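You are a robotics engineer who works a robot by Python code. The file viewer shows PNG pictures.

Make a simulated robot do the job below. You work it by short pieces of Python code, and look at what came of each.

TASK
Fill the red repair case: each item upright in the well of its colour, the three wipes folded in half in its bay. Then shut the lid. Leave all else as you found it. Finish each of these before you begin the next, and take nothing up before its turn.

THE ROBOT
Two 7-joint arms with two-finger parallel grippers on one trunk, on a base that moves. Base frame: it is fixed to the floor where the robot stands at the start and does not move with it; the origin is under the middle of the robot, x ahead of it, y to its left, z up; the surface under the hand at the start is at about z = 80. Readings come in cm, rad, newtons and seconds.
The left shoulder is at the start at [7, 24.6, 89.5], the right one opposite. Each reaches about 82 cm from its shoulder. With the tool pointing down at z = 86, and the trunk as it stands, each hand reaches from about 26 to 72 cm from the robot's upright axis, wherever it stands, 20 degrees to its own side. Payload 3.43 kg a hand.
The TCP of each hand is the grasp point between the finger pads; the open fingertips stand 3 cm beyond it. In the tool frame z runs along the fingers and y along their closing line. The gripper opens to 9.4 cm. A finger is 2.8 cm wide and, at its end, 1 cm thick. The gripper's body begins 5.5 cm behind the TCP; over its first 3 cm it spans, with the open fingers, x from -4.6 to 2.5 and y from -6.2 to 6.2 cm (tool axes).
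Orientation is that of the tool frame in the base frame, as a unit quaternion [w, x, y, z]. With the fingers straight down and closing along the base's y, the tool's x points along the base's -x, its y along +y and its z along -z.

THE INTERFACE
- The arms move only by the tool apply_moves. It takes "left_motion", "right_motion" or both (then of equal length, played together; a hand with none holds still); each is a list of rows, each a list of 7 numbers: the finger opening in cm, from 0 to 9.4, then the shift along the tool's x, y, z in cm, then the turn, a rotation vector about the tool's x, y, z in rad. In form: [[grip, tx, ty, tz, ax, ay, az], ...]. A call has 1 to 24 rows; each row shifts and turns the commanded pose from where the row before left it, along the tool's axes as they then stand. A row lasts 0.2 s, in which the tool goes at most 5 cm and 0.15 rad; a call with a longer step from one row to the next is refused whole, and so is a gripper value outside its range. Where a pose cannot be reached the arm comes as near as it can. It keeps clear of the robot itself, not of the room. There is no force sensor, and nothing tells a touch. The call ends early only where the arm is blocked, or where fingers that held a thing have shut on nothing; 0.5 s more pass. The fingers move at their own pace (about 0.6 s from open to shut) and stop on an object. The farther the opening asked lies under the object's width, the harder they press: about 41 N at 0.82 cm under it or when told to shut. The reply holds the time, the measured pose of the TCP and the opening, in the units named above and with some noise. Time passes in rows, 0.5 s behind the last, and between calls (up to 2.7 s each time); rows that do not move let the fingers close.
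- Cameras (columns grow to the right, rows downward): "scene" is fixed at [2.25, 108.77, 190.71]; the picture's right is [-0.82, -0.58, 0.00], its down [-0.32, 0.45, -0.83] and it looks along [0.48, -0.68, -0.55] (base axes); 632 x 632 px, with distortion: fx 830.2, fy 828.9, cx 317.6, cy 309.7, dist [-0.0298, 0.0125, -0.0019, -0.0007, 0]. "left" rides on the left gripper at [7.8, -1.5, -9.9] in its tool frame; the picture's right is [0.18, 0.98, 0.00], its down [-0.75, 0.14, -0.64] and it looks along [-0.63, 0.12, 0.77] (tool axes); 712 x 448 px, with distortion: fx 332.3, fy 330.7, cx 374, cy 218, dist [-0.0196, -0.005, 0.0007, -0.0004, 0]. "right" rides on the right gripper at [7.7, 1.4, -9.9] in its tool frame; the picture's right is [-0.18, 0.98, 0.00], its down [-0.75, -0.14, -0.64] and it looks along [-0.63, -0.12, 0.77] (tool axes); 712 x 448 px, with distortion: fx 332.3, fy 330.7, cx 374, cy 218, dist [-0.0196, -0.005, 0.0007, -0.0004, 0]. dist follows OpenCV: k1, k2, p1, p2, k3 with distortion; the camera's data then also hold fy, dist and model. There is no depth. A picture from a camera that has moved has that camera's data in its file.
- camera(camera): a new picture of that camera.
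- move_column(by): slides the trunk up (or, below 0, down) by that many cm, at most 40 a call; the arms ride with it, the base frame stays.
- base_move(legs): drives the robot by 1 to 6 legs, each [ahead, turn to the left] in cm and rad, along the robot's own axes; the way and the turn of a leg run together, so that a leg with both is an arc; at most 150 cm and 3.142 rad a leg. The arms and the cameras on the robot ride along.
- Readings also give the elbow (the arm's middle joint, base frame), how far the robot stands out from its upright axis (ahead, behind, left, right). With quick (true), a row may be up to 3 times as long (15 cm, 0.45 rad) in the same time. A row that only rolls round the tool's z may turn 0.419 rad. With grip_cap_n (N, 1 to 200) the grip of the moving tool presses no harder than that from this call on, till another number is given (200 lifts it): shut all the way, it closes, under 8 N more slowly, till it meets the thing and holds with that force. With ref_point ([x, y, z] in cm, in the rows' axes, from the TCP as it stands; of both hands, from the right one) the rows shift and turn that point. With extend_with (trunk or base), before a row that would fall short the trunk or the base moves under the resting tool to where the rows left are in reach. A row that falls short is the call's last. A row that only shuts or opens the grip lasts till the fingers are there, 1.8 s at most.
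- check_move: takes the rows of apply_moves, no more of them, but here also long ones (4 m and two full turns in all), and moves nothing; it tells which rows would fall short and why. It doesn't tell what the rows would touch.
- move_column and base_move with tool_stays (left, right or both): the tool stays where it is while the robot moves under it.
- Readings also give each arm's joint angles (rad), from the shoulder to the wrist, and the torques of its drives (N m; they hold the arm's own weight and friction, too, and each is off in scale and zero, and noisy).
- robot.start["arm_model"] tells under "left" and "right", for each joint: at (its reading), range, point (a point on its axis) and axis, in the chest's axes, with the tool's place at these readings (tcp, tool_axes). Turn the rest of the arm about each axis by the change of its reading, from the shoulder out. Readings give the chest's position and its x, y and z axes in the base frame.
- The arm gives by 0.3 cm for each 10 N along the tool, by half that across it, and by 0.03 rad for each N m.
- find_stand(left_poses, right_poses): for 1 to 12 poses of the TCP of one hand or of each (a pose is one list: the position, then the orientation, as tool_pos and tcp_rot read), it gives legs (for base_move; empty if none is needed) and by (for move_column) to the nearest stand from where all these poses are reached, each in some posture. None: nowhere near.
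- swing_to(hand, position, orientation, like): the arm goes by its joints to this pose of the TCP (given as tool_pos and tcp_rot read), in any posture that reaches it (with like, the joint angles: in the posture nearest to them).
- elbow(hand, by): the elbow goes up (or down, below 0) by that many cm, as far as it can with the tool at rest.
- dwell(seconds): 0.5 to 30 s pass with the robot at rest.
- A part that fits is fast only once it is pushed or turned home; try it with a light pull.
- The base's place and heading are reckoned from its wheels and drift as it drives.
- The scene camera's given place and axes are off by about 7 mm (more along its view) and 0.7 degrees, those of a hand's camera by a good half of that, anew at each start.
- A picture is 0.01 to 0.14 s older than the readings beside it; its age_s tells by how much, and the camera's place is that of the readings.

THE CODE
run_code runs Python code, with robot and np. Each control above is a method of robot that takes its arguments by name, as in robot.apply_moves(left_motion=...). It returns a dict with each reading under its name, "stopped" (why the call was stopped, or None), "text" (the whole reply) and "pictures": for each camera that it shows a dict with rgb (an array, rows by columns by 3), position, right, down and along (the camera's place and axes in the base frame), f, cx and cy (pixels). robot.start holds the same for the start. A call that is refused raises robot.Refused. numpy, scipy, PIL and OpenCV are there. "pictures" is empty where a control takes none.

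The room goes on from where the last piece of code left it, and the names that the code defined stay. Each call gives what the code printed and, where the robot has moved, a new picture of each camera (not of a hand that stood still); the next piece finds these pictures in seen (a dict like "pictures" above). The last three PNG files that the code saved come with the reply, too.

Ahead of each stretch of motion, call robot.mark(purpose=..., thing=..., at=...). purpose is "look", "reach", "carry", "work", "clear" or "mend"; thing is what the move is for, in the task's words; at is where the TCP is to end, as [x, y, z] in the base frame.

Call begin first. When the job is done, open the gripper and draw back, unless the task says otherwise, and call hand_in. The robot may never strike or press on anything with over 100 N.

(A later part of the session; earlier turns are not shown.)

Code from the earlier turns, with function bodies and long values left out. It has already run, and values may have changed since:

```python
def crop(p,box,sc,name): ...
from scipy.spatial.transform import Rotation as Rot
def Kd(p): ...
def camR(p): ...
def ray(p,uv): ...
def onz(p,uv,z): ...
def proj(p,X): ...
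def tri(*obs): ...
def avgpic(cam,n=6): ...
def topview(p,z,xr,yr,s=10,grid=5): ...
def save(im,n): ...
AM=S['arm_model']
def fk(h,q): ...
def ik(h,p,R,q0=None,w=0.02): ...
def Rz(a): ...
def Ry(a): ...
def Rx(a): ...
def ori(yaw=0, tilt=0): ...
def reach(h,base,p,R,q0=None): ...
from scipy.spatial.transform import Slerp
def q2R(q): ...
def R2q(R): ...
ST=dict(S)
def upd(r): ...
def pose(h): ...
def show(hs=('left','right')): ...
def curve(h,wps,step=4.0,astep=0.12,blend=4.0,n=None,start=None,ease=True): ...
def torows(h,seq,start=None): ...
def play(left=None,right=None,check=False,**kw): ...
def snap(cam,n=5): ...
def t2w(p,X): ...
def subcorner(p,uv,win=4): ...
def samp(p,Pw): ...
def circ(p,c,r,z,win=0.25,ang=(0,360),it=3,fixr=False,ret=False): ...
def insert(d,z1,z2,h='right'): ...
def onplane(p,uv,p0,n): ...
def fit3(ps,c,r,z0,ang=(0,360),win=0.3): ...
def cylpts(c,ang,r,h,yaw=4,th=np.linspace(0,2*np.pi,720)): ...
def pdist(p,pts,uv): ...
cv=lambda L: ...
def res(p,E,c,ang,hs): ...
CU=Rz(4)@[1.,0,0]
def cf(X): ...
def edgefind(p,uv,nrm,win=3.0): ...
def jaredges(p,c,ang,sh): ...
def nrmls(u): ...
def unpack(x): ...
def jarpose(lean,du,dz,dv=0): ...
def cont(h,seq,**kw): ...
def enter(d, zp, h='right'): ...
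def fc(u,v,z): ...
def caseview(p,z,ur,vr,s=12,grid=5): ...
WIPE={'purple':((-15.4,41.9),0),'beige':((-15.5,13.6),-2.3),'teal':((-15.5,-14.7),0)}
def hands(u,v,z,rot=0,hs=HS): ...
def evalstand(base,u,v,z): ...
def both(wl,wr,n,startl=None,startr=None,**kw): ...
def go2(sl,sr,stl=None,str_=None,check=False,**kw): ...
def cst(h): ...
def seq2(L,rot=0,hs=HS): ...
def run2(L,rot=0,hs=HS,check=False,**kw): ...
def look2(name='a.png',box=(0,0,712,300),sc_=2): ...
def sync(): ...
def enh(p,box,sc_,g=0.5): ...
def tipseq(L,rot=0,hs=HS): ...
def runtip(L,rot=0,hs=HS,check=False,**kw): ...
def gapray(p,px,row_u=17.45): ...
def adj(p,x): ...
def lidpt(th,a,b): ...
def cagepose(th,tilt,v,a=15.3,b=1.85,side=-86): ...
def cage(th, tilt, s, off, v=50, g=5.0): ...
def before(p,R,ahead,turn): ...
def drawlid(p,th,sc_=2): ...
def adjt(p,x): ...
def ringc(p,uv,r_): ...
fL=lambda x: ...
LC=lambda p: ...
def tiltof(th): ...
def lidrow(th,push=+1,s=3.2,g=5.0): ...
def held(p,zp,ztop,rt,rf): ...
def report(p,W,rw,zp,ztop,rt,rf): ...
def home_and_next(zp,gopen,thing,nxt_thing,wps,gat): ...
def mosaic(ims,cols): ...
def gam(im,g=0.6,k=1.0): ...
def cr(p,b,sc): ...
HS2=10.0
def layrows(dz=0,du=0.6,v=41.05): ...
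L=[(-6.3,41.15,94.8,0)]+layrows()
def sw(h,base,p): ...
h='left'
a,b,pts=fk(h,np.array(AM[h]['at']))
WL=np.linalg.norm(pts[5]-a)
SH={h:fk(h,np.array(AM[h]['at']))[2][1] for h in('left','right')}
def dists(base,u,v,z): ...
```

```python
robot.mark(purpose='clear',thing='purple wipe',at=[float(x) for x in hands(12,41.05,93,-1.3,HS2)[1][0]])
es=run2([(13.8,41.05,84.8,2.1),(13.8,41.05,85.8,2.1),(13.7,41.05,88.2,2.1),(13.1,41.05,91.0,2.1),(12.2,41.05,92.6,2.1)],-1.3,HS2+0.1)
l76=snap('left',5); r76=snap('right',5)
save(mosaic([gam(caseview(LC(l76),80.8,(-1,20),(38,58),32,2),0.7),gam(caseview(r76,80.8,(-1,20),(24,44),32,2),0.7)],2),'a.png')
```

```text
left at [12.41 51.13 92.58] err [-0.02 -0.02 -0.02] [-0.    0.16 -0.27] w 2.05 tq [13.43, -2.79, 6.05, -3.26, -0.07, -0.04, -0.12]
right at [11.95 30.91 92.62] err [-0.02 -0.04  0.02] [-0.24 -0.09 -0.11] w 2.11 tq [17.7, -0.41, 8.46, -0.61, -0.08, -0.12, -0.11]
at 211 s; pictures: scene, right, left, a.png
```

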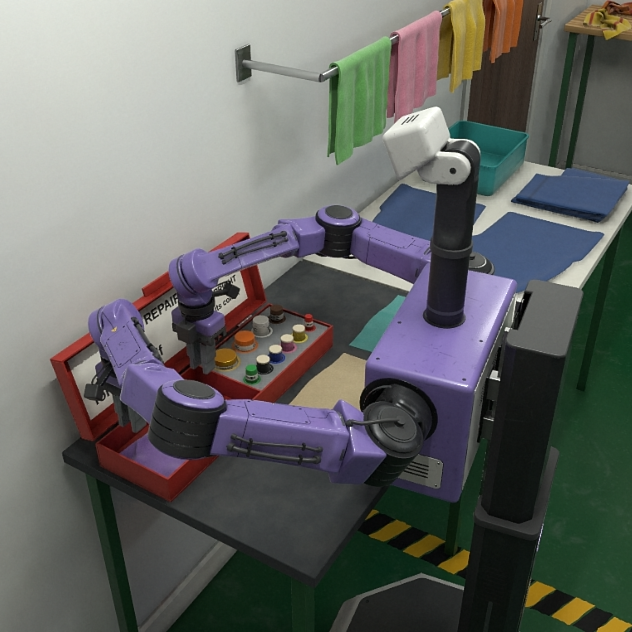

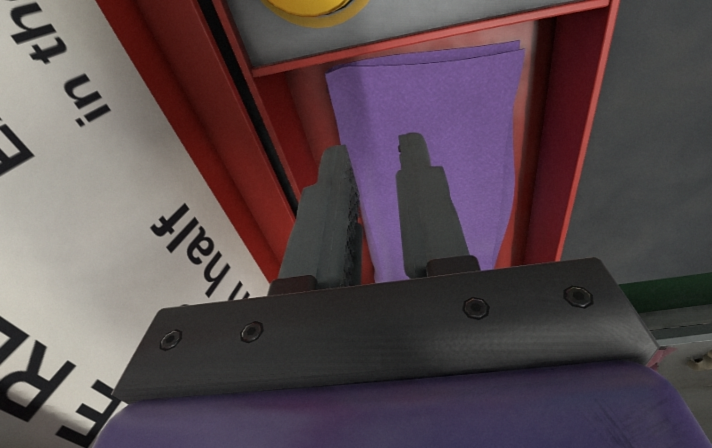

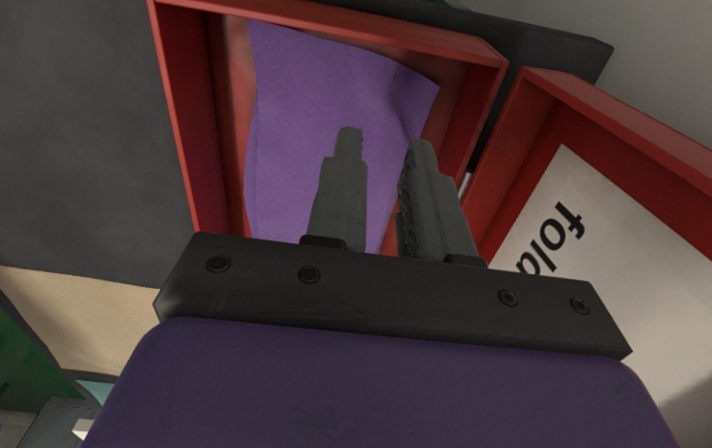

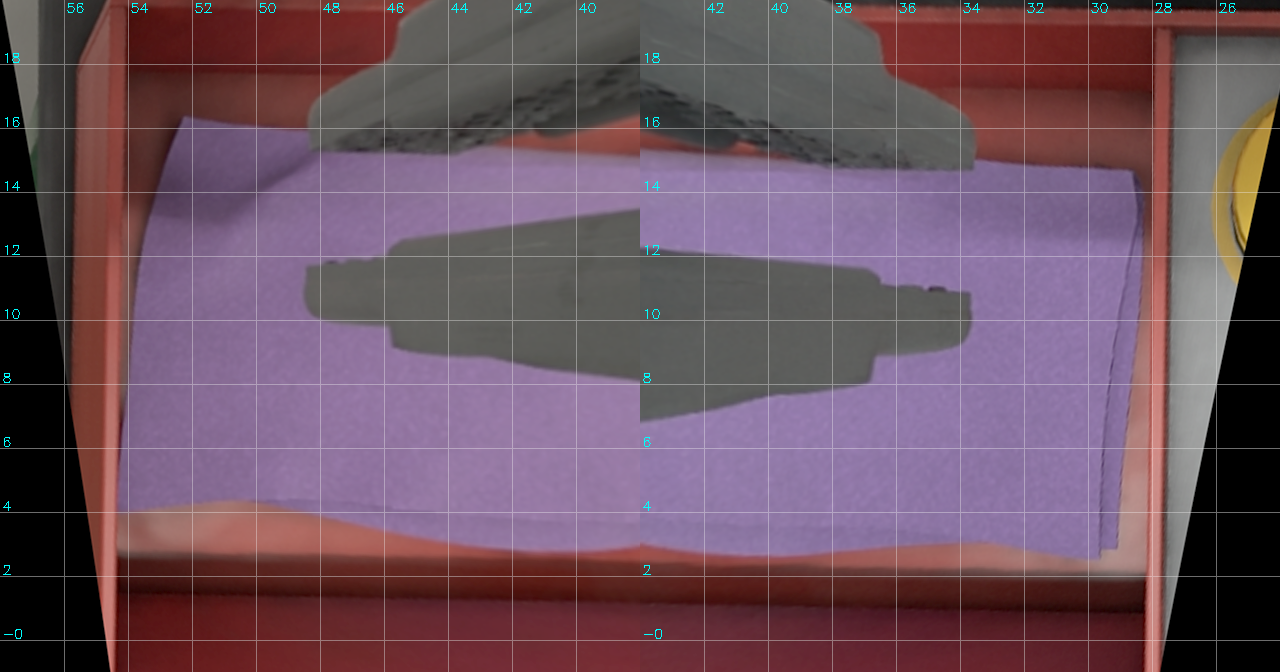

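```python
def basenow():
    c=np.array(ST['chest position']); hd=np.degrees(np.arctan2(ST['chest axes'][0][1],ST['chest axes'][0][0])); return c,hd
def before2(p,R,ahead,turn):
    c,hd=basenow(); c=c*[1,1,0]; t=np.radians(turn)
    ch=ahead*(np.sin(t/2)/(t/2) if abs(t)>1e-6 else 1)
    c2=c+Rz(hd+turn/2)@[ch,0,0]
    return c+Rz(-turn)@(np.array(p)-c2),Rz(-turn)@R
print(basenow())
uB,vB,rotB=-16.0,13.6,-2.3
AH,TU=-5.5,-19
tl,tr=[before2(p,R,AH,TU) for p,R in hands(uB,vB,92.0,rotB,HS2)]
print(cf(tl[0]),cf(tr[0]))
n=9
sl=curve('left',[(cst('left')[0]*0.6+tl[0]*0.4+[0,0,2.0],Slerp([0,1],Rot.from_matrix([cst('left')[1],tl[1]]))(0.4).as_matrix(),3.0),(tl[0],tl[1],4.4)],n=n,start=cst('left'),blend=8)
sr=curve('right',[(cst('right')[0]*0.6+tr[0]*0.4+[0,0,2.0],Slerp([0,1],Rot.from_matrix([cst('right')[1],tr[1]]))(0.4).as_matrix(),3.0),(tr[0],tr[1],4.4)],n=n,start=cst('right'),blend=8)
print(np.array([np.r_[cf(a[0]),cf(b[0])] for a,b in zip(sl,sr)]))
dn=lambda s,z:(s[0]*[1,1,0]+[0,0,z],s[1],s[2])
go2(sl+[dn(sl[-1],z) for z in (88,85,83,87,91,95)],sr+[dn(sr[-1],z) for z in (88,85,83,87,91,95)],cst('left'),cst('right'),check=True)
```

```text
(array([ 45.15,   4.05, 106.95]), np.float64(12.251628362633957))
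[-11.59  33.24  92.  ] [-5.84 14.09 92.  ]
[[ 10.65  49.82  92.93  10.65  29.7   92.93]
 [  7.68  47.6   93.47   8.45  27.62  93.47]
 [  4.69  45.38  93.83   6.24  25.52  93.81]
 [  1.69  43.14  93.86   4.    23.41  93.83]
 [ -1.31  40.9   93.63   1.78  21.3   93.6 ]
 [ -4.29  38.68  93.19  -0.44  19.2   93.19]
 [ -7.27  36.46  92.71  -2.64  17.11  92.71]
 [-10.25  34.24  92.22  -4.85  15.02  92.22]
 [-11.59  33.24  92.    -5.84  14.09  92.  ]]
every row is in reach
at 211 s; pictures: scene
```

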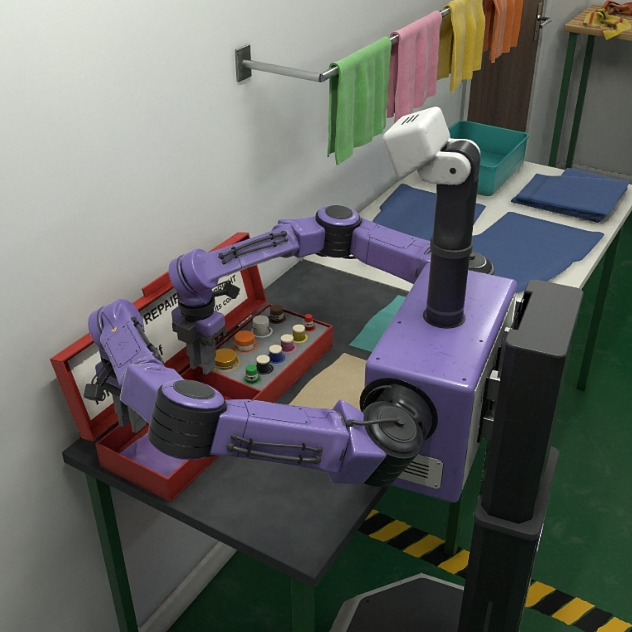

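```python
robot.mark(purpose='reach',thing='beige wipe',at=[float(x) for x in hands(uB,vB,83,rotB,HS2)[1][0]])
go2(sl,sr,cst('left'),cst('right'))
r=robot.base_move(legs=[[AH,float(np.radians(TU))]]); upd(r); print(r['stopped']); sync(); print(basenow())
for h in('left','right'): print(h,cf(pose(h)[0]),pose(h)[1][:,1])
l77=snap('left',5); r77=snap('right',5)
save(mosaic([gam(caseview(LC(l77),79.8,(-32,2),(8,32),24,2),0.8),gam(caseview(r77,79.8,(-32,2),(-5,19),24,2),0.8)],2),'a.png')
```

```text
left at [-11.58  33.22  92.01] err [ 0.01 -0.02  0.01] [-0.03  0.16  0.08] w 4.35 tq [7.77, 1.31, 5.03, -3.87, -0.06, 0.02, -0.05]
right at [-5.85 14.07 91.98] err [-0.01 -0.01 -0.02] [-0.19  0.13 -0.18] w 4.42 tq [10.99, -0.86, 6.49, -0.88, -0.05, -0.05, -0.04]
None
(array([ 39.52,   3.72, 106.95]), np.float64(-6.67301605341728))
left [-15.72  23.62  92.03] [ 1.    0.03 -0.01]
right [-16.61   3.58  92.05] [-1.   -0.03  0.  ]
at 215 s; pictures: scene, right, left, a.png
```

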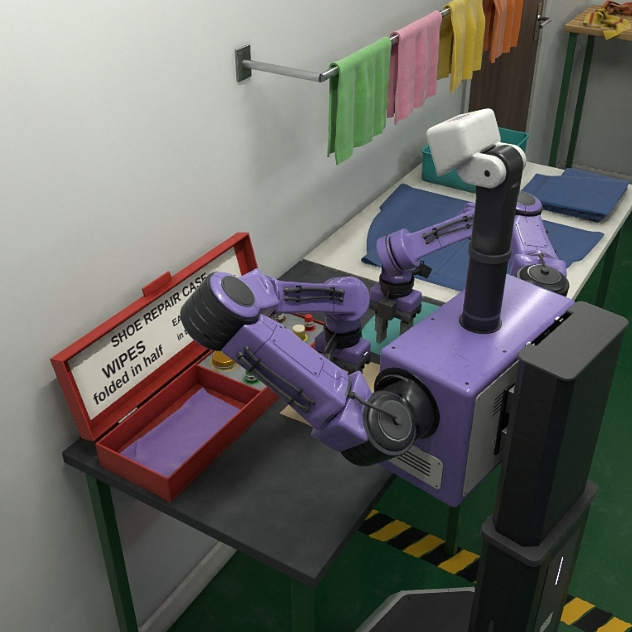

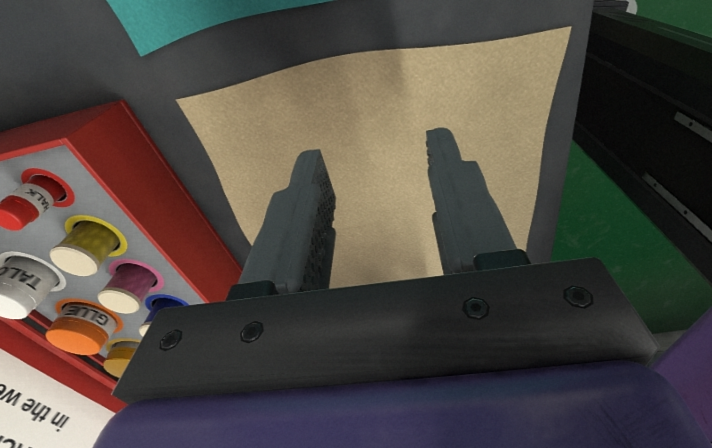

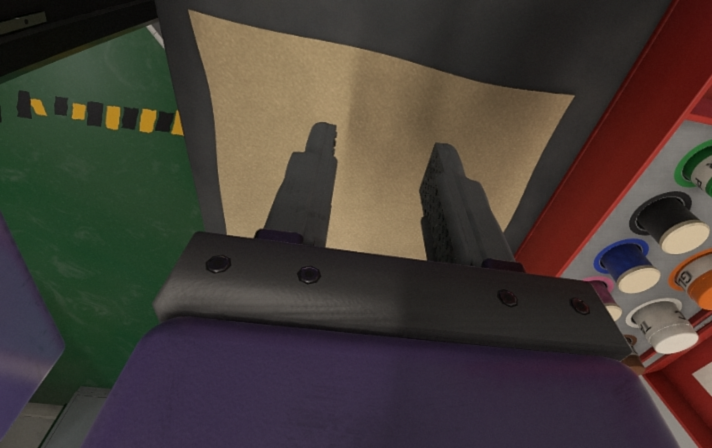

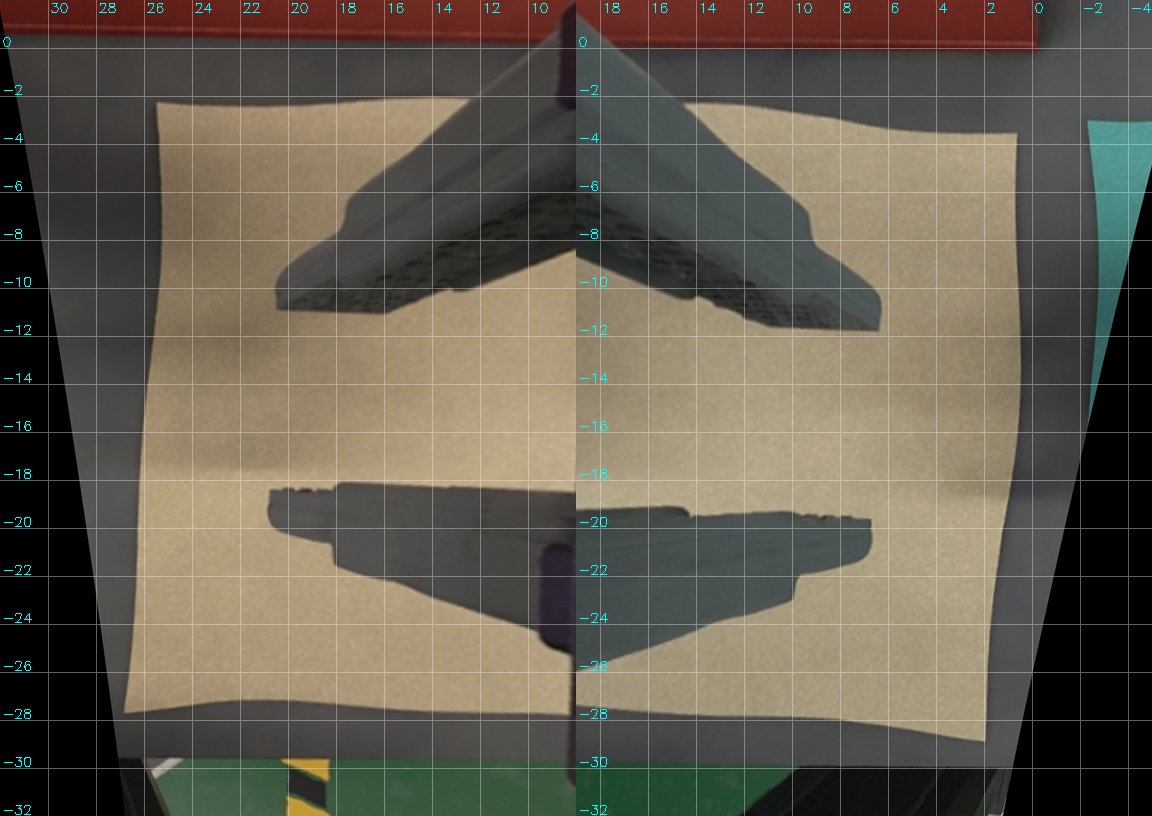

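```python
uB,vB,rotB=-16.0,13.3,-2.9
L=[(uB-0.1,13.5,90.0,4.3),(uB,vB,86.8,4.3),(uB,vB,84.3,4.3),(uB,vB,83.3,4.3),(uB,vB,82.93,4.3)]
if run2(L,rotB,HS2,check=True):
    es=run2(L,rotB,HS2)
    if all(0.08<e[2]<0.4 for e in es):
        robot.mark(purpose='work',thing='beige wipe',at=[float(x) for x in hands(uB,vB,95.3,rotB,HS2)[1][0]])
        es=run2([(uB,vB,82.94,3.2),(uB,vB,82.95,2.2),(uB,vB,82.97,1.3),(uB,vB,83.0,0.0),(uB,vB,83.02,0.0),(uB,vB,83.04,0.0)],rotB,HS2,grip_cap_n=200)
    l78=snap('left',4); r78=snap('right',4)
    save(mosaic([gam(cr(l78,(230,20,530,240),3),0.8),gam(cr(r78,(230,20,530,240),3),0.8)],2),'a.png')
```

```text
every row is in reach
left at [-15.44  23.28  83.14] err [0.05 0.   0.21] [ 0.08 -0.24  0.03] w 4.26 tq [7.81, -0.88, 3.73, -0.42, -0.07, 0.06, 0.0]
right at [-16.49   3.36  83.14] err [0.02 0.05 0.21] [-0.16 -0.    0.03] w 4.18 tq [9.55, -0.24, 4.56, 1.12, -0.33, -0.02, -0.01]
left at [-15.58  23.29  83.15] err [-0.09  0.    0.11] [-0.24  0.08 -0.13] w 0.29 tq [8.61, 1.34, 3.6, -1.1, -0.45, -0.15, -0.09]
right at [-16.6    3.4   83.15] err [-0.1   0.08  0.11] [-0.16 -0.    0.03] w 0.26 tq [11.13, 0.22, 6.45, 0.69, -0.75, -0.3, 0.02]
at 224 s; pictures: scene, right, left, a.png
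```

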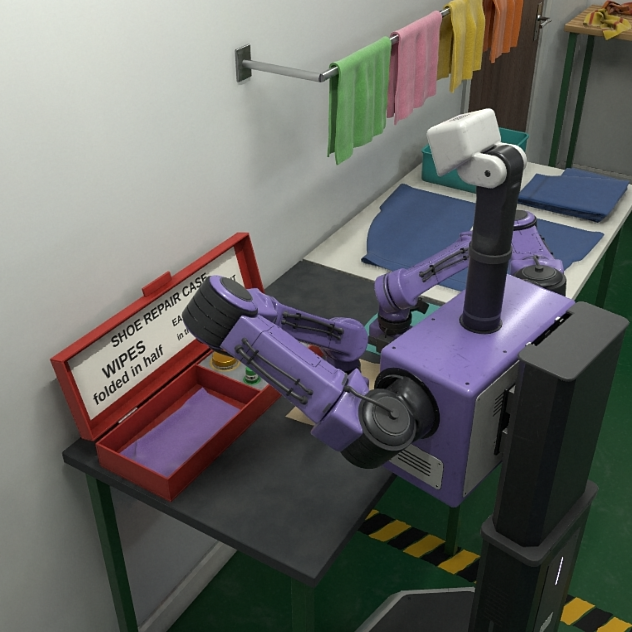

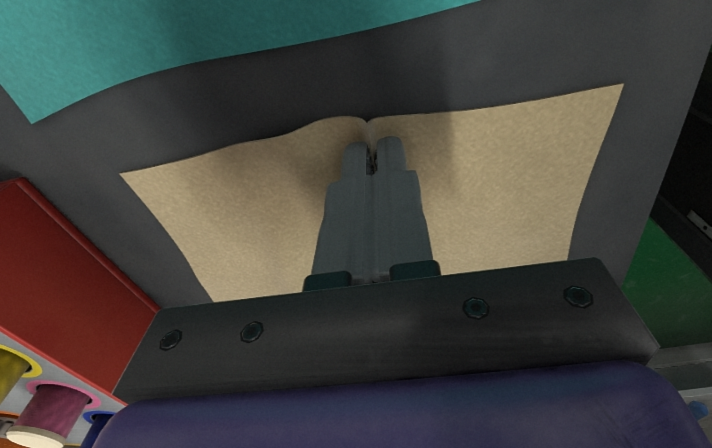

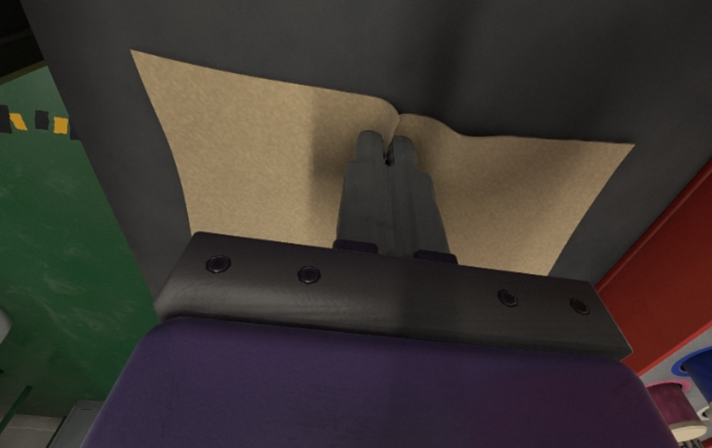

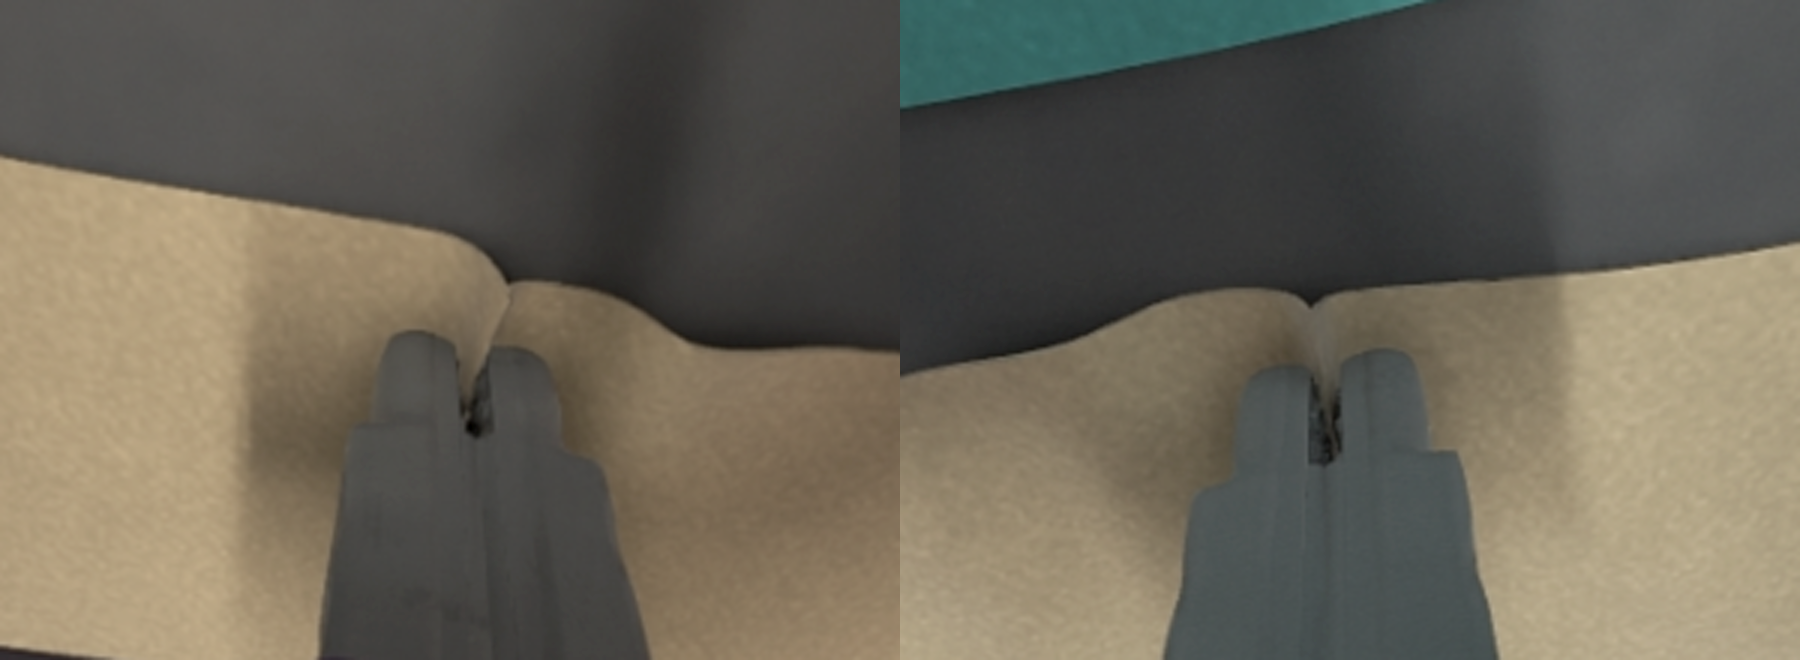

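```python
print([cf(onz(LC(l78),px,79.8)) for px in((131,50),(634,145))],[cf(onz(r78,px,79.8)) for px in((624,84),(120,173))])
L=[(uB,vB,83.6,0),(uB,vB,84.8,0),(uB,vB,86.8,0),(uB,vB,89.2,0),(uB+0.1,vB,91.6,0),(uB+0.3,vB,93.7,0),(uB+0.6,vB,95.1,0),(uB+0.8,vB,95.7,0)]
if run2(L,rotB,HS2+0.05,check=True):
    es=run2(L,rotB,HS2+0.05)
    l79=snap('left',4); r79=snap('right',4)
    save(mosaic([gam(cr(l79,(230,0,530,220),3),0.8),gam(cr(r79,(230,0,530,220),3),0.8)],2),'a.png')
```

```text
[array([-25.89,  26.73,  79.8 ]), array([-3.81, 25.56, 79.8 ])] [array([-27.  ,   1.99,  79.8 ]), array([-4.94,  0.9 , 79.8 ])]
every row is in reach
left at [-14.67  23.34  95.7 ] err [0.02 0.   0.  ] [-0.24  0.08 -0.13] w 0.27 tq [7.96, 0.83, 4.68, -5.42, -0.07, -0.09, -0.04]
right at [-15.66   3.32  95.7 ] err [0.05 0.06 0.  ] [-0.24 -0.08  0.03] w 0.26 tq [11.52, -1.28, 7.07, -1.7, -0.09, -0.13, -0.1]
at 226 s; pictures: scene, right, left, a.png
```

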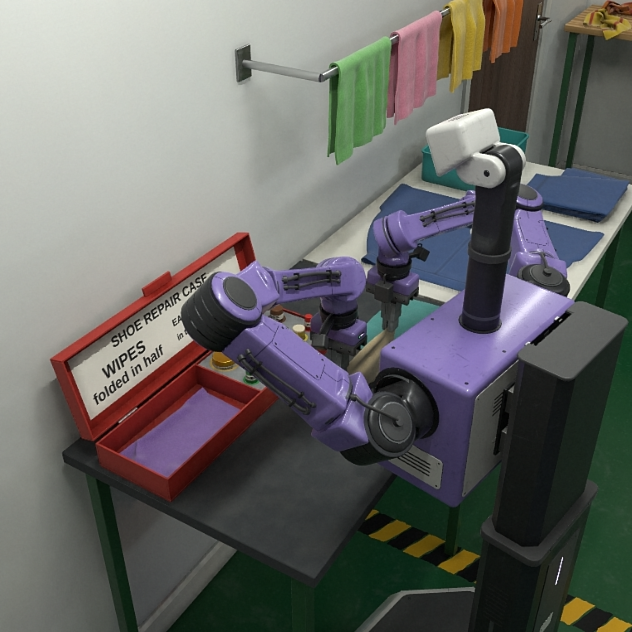

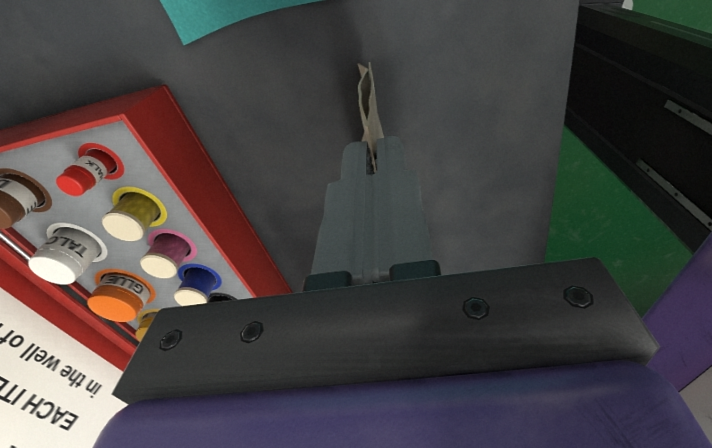

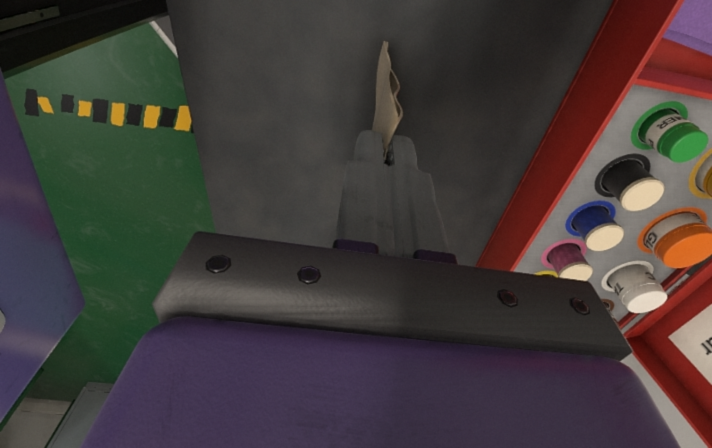

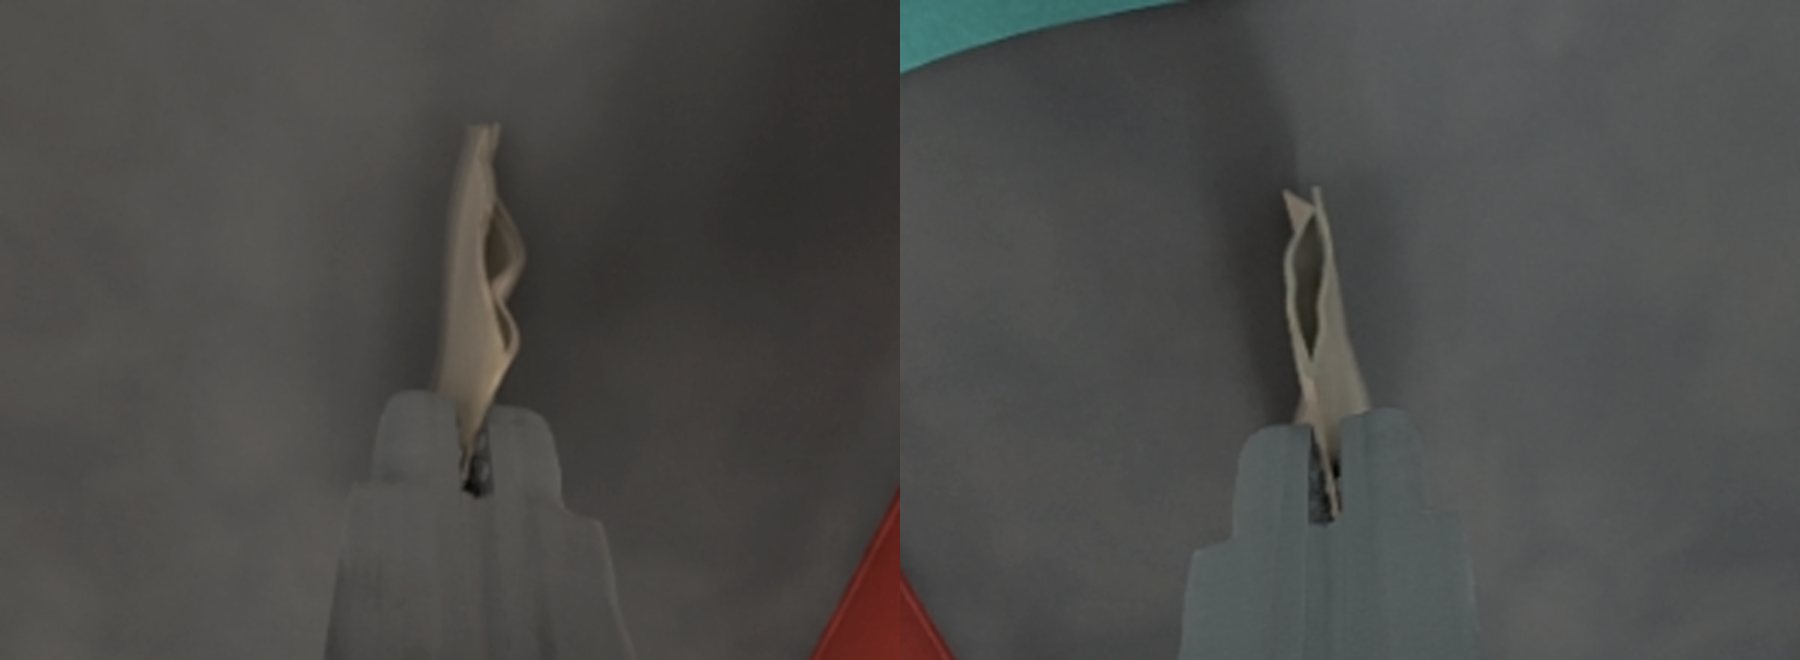

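```python
robot.mark(purpose='carry',thing='beige wipe',at=[float(x) for x in hands(13.8,41.05,85.2,-1.3,HS2)[1][0]])
r=robot.base_move(legs=[[0,float(np.radians(16))]]); upd(r); print(r['stopped']); sync(); print(basenow())
def pair():
    a,b=cf(pose('left')[0]),cf(pose('right')[0]); d=a-b
    return (a+b)/2,np.degrees(np.arctan2(-d[0],d[1])),np.linalg.norm(d[:2])/2
c,ro,hs=pair(); print(c,ro,hs)
def seq3(L):
    sl=[];sr=[]
    for u,v,z,g,ro,hs in L:
        a,b=hands(u,v,z,ro,hs); sl.append((a[0],a[1],g)); sr.append((b[0],b[1],g))
    return sl,sr
def transfer(c,ro,end,ro1,n,hs=HS2+0.05,g=0,bow=0):
    s=np.linspace(0,1,n+1)[1:]; s=0.35*s+0.65*(3*s**2-2*s**3)
    return [(*(c+(np.array(end)-c)*t+np.array([bow,0,0])*4*t*(1-t)),g,ro+(ro1-ro)*t,hs) for t in s]
L=transfer(c,ro,(-6.6,41.1,95.3),-1.3,9,bow=-1.2)
sl,sr=seq3(L)
sl2,sr2=seq2(layrows(0.4),-1.3,HS2+0.05)
if go2(sl+sl2,sr+sr2,cst('left'),cst('right'),check=True):
    go2(sl,sr,cst('left'),cst('right'))
    l80=snap('left',4); r80=snap('right',4)
    save(mosaic([caseview(LC(l80),85.8,(-3,22),(38,60),30,2),caseview(r80,85.8,(-3,22),(22,44),30,2)],2),'a.png')
```

```text
None
(array([ 39.6 ,   3.81, 106.96]), np.float64(9.438774708318556))
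[-13.32  22.33  95.69] 13.19918994945344 10.044148794198538
every row is in reach
left at [-6.37 51.12 95.28] err [ 0.   -0.03 -0.02] [0.16 0.   0.05] w 0.27 tq [9.24, -5.81, 5.78, -2.65, -0.53, -0.09, -0.03]
right at [-6.87 31.   95.25] err [-0.04 -0.06 -0.05] [-0.08 -0.08  0.05] w 0.26 tq [13.74, 0.82, 8.42, -0.77, -0.21, -0.05, -0.09]
at 231 s; pictures: scene, right, left, a.png
```

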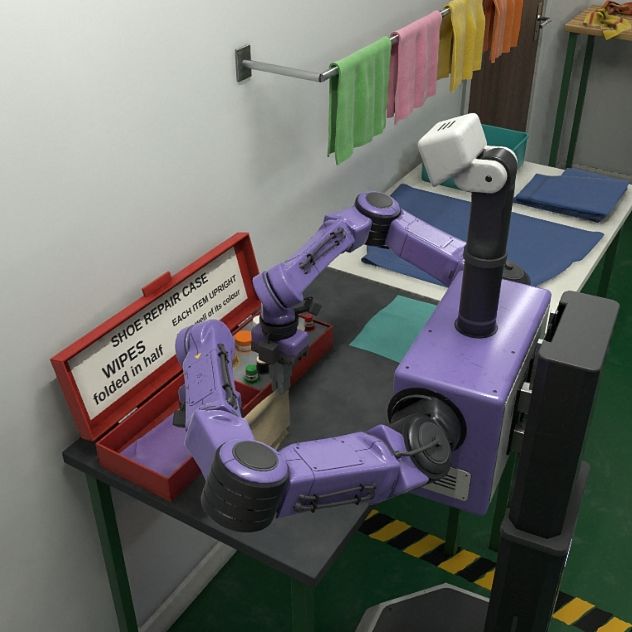

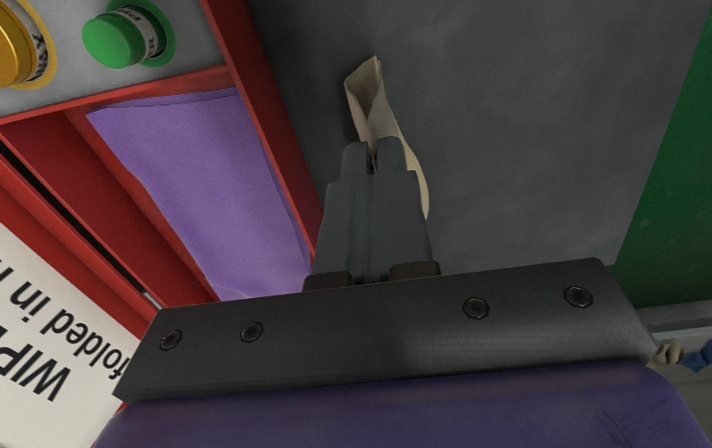

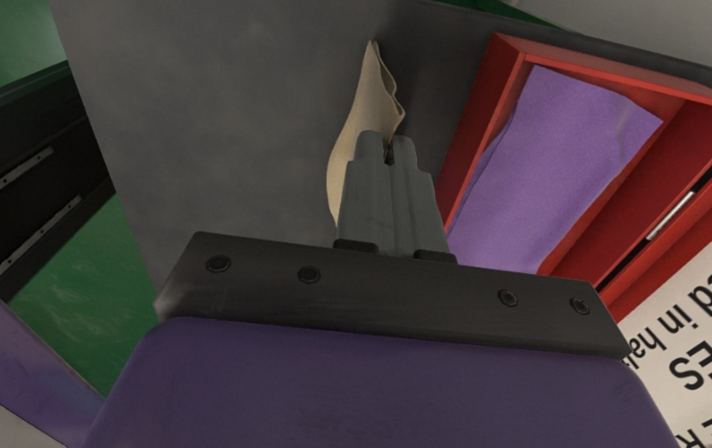

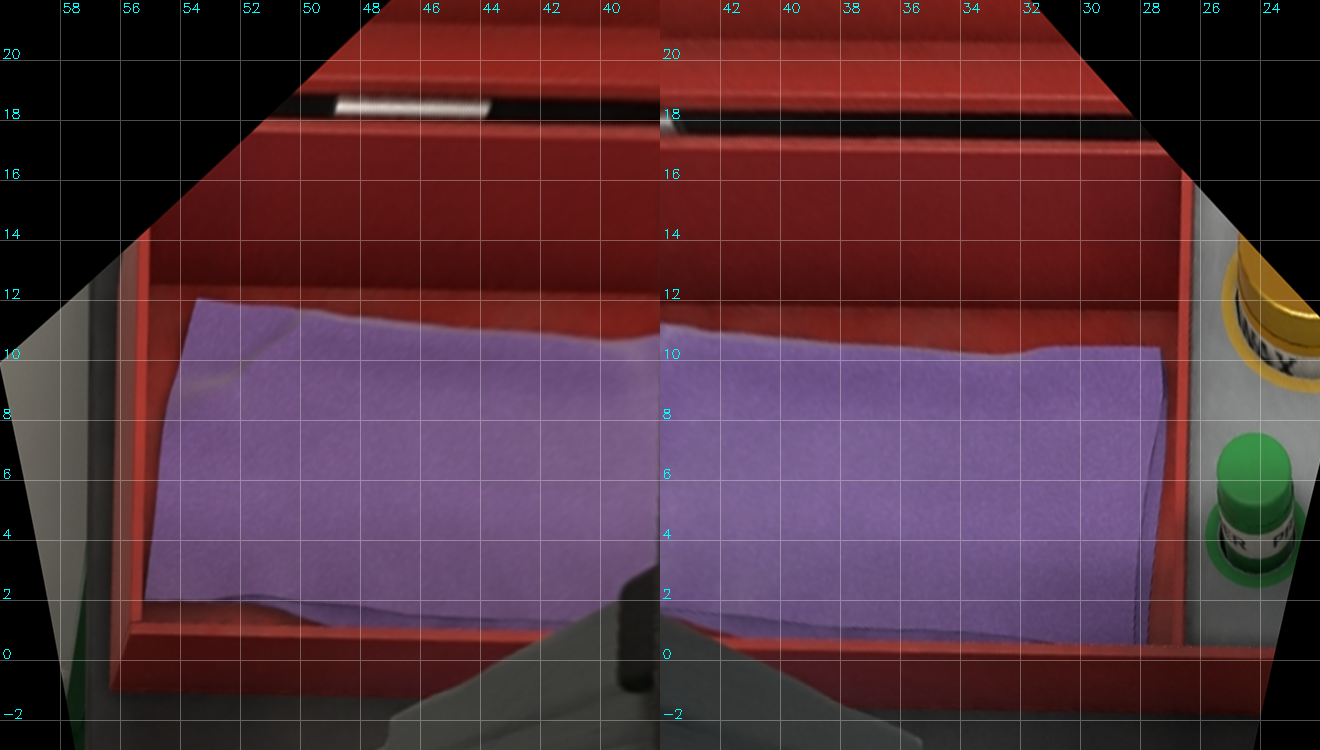

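```python
es=run2(layrows(0.4,0.6,40.9),-1.3,HS2+0.05)
l81=snap('left',4); r81=snap('right',4)
save(mosaic([gam(caseview(LC(l81),81.1,(-1,20),(38,58),32,2),0.7),gam(caseview(r81,81.1,(-1,20),(24,44),32,2),0.7)],2),'a.png')
```

```text
left at [13.96 50.95 85.18] err [-0.07 -0.   -0.02] [-0.08 -0.25  0.3 ] w 0.21 tq [14.84, -1.52, 5.48, -3.94, -0.62, -0.05, -0.14]
right at [13.5  30.82 85.16] err [-0.07 -0.03 -0.04] [0.   0.   0.05] w 0.26 tq [19.13, 0.7, 6.38, 0.51, -0.38, -0.2, -0.07]
at 234 s; pictures: scene, right, left, a.png
```

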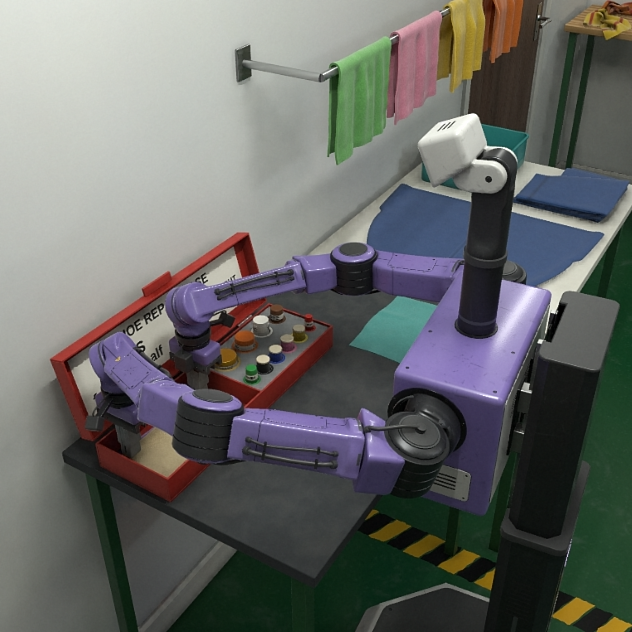

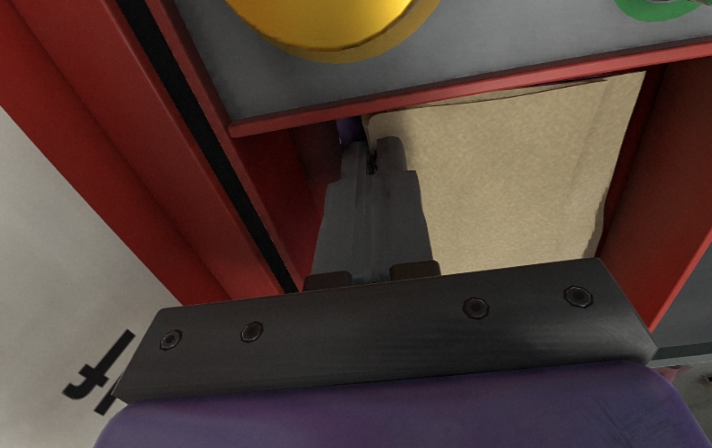

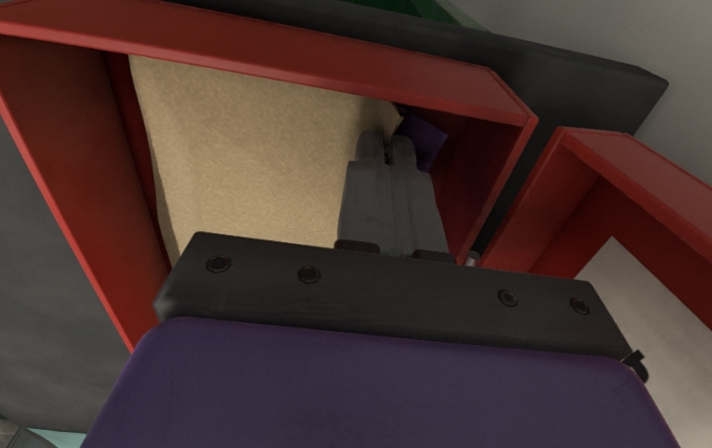

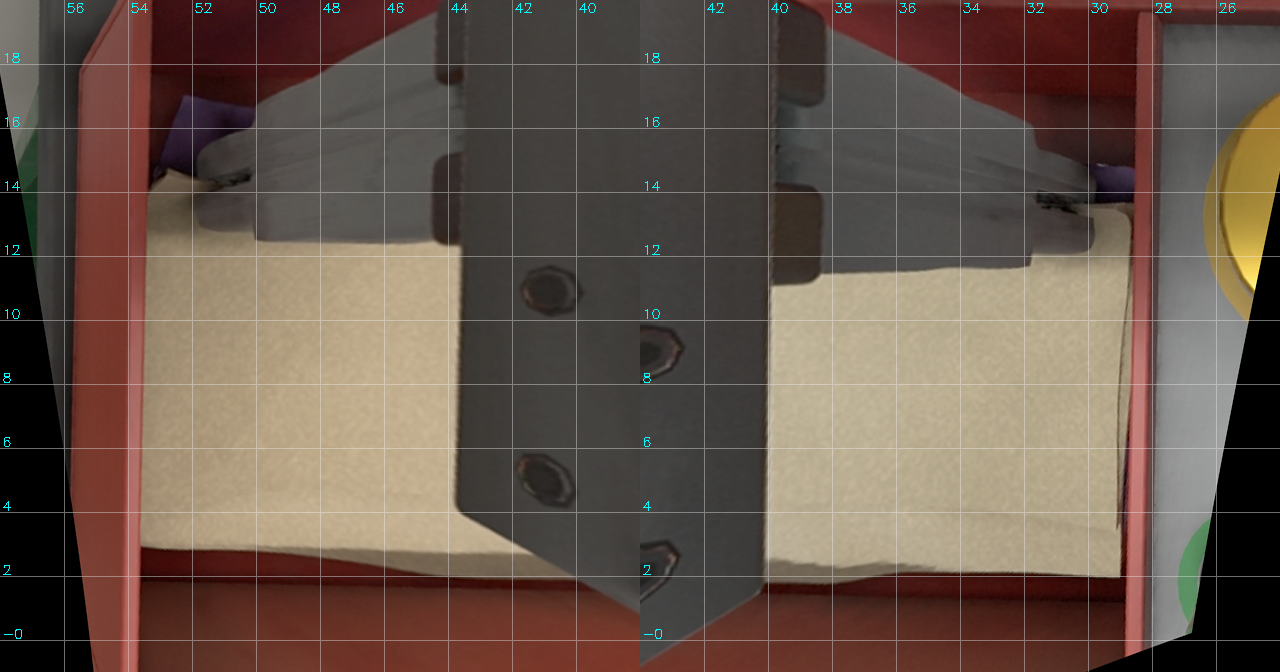

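```python
robot.mark(purpose='clear',thing='beige wipe',at=[float(x) for x in hands(12,40.9,93,-1.3,HS2)[1][0]])
es=run2([(13.8,40.9,85.2,2.1),(13.8,40.9,86.2,2.1),(13.7,40.9,88.6,2.1),(13.1,40.9,91.3,2.1),(12.2,40.9,92.9,2.1)],-1.3,HS2+0.05)
l82=snap('left',5); r82=snap('right',5)
save(mosaic([gam(caseview(LC(l82),81.1,(-1,20),(38,58),32,2),0.8),gam(caseview(r82,81.1,(-1,20),(24,44),32,2),0.8)],2),'a.png')
uT,vT,rotT=-15.6,-14.7,0
def plan_pre(AH,TU,n):
    tl,tr=[before2(p,R,AH,TU) for p,R in hands(uT,vT,92.5,rotT,HS2)]
    print(cf(tl[0]),cf(tr[0]))
    out=[]
    for h,t in(('left',tl),('right',tr)):
        c=cst(h)
        out.append(curve(h,[(c[0]*0.65+t[0]*0.35+[0,0,1.5]-2.5*np.array(CU),Slerp([0,1],Rot.from_matrix([c[1],t[1]]))(0.35).as_matrix(),3.0),(t[0],t[1],4.3)],n=n,start=c,blend=10))
    return out
for TU in(-28,-33):
    sl,sr=plan_pre(0,TU,12)
    go2(sl+[dn(sl[-1],z) for z in (88,85,83,87,91,95)],sr+[dn(sr[-1],z) for z in (88,85,83,87,91,95)],cst('left'),cst('right'),check=True)
print(np.array([np.r_[cf(a[0]),cf(b[0])] for a,b in zip(sl,sr)]))
```

```text
left at [12.43 51.   92.83] err [-0.    0.05 -0.07] [-0.    0.16  0.22] w 2.11 tq [14.47, -2.6, 5.6, -3.76, -0.08, -0.04, -0.06]
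right at [12.02 30.76 92.85] err [ 0.06 -0.09 -0.05] [ 0.   -0.16  0.05] w 2.06 tq [18.75, -0.48, 6.77, 0.2, -0.04, -0.12, -0.04]
[-5.57 12.73 92.5 ] [ 3.82 -4.92 92.5 ]
every row is in reach
[-4.73 16.26 92.5 ] [ 6.17 -0.51 92.5 ]
every row is in reach
[[11.22 49.22 93.09 11.31 29.24 93.1 ]
 [ 9.2  46.34 93.42 10.2  26.56 93.43]
 [ 7.21 43.45 93.72  9.14 23.86 93.73]
 [ 5.4  40.43 93.88  8.34 21.05 93.87]
 [ 3.75 37.31 93.9   7.75 18.19 93.87]
 [ 2.26 34.12 93.82  7.32 15.31 93.77]
 [ 0.89 30.87 93.63  7.01 12.41 93.6 ]
 [-0.38 27.59 93.38  6.79  9.51 93.36]
 [-1.64 24.31 93.13  6.61  6.6  93.11]
 [-2.9  21.02 92.87  6.43  3.7  92.86]
 [-4.16 17.74 92.62  6.25  0.8  92.61]
 [-4.73 16.26 92.5   6.17 -0.51 92.5 ]]
at 236 s; pictures: scene, right, left, a.png
```

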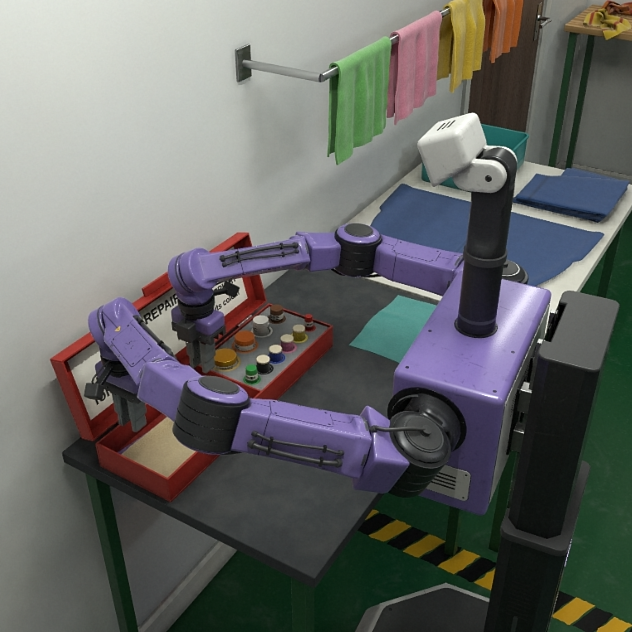

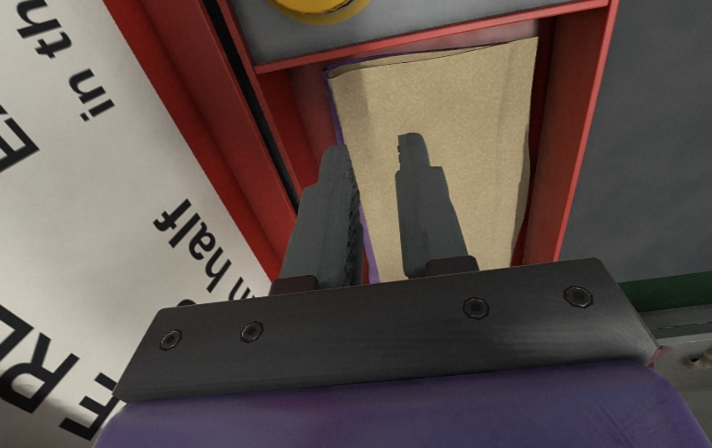

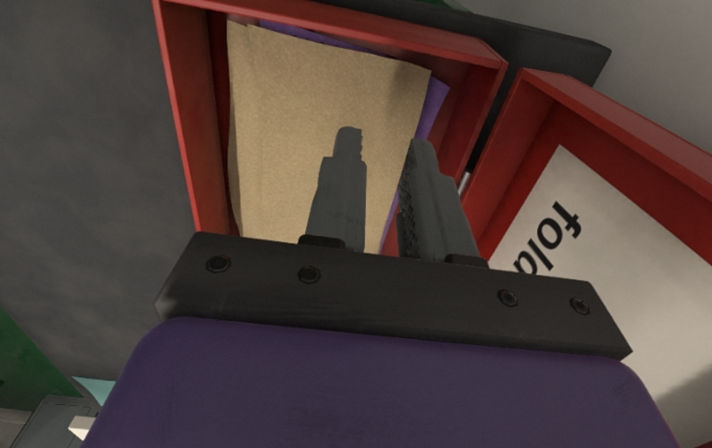

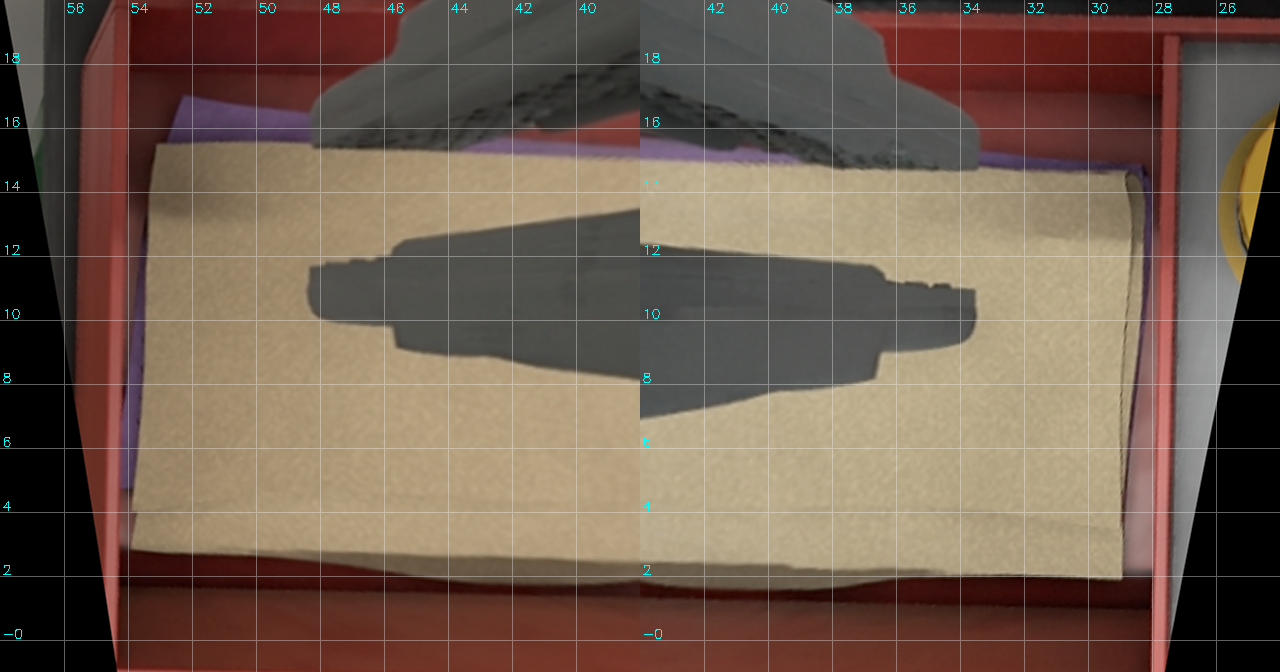

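```python
TU=-28
sl,sr=plan_pre(0,TU,12)
print(np.array([np.r_[cf(a[0]),cf(b[0])] for a,b in zip(sl,sr)]))
robot.mark(purpose='reach',thing='teal wipe',at=[float(x) for x in hands(uT,vT,83,rotT,HS2)[1][0]])
go2(sl,sr,cst('left'),cst('right'))
r=robot.base_move(legs=[[0,float(np.radians(TU))]]); upd(r); print(r['stopped']); sync(); print(basenow(),pair())
l83=snap('left',5); r83=snap('right',5)
save(mosaic([gam(caseview(LC(l83),79.8,(-32,2),(-20,4),24,2),0.8),gam(caseview(r83,79.8,(-32,2),(-33,-9),24,2),0.8)],2),'a.png')
```

```text
[-5.57 12.73 92.5 ] [ 3.82 -4.92 92.5 ]
[[11.16 49.03 93.1  11.19 29.01 93.1 ]
 [ 9.06 45.82 93.42  9.88 25.95 93.43]
 [ 6.98 42.6  93.72  8.61 22.86 93.74]
 [ 5.07 39.27 93.89  7.58 19.68 93.88]
 [ 3.35 35.83 93.92  6.76 16.43 93.89]
 [ 1.78 32.32 93.83  6.11 13.14 93.8 ]
 [ 0.36 28.75 93.63  5.61  9.84 93.61]
 [-0.97 25.15 93.38  5.2   6.52 93.37]
 [-2.3  21.55 93.12  4.8   3.2  93.12]
 [-3.64 17.95 92.87  4.4  -0.11 92.86]
 [-4.97 14.35 92.61  4.   -3.43 92.61]
 [-5.57 12.73 92.5   3.82 -4.92 92.5 ]]
left at [-5.57 12.7  92.48] err [ 0.   -0.04 -0.02] [0.17 0.3  0.2 ] w 4.3 tq [10.2, 6.7, 4.83, -6.32, -0.27, 0.14, -0.11]
right at [ 3.81 -5.   92.47] err [-0.01 -0.07 -0.03] [-0.1   0.06  0.  ] w 4.26 tq [11.21, 0.7, 8.87, 0.38, -0.22, -0.02, -0.17]
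None
(array([ 39.6 ,   3.72, 106.91]), np.float64(-18.60889031730271)) (array([-15.67, -14.83,  92.47]), np.float64(-0.23747245268685413), np.float64(9.9815141636928))
at 241 s; pictures: scene, right, left, a.png
```

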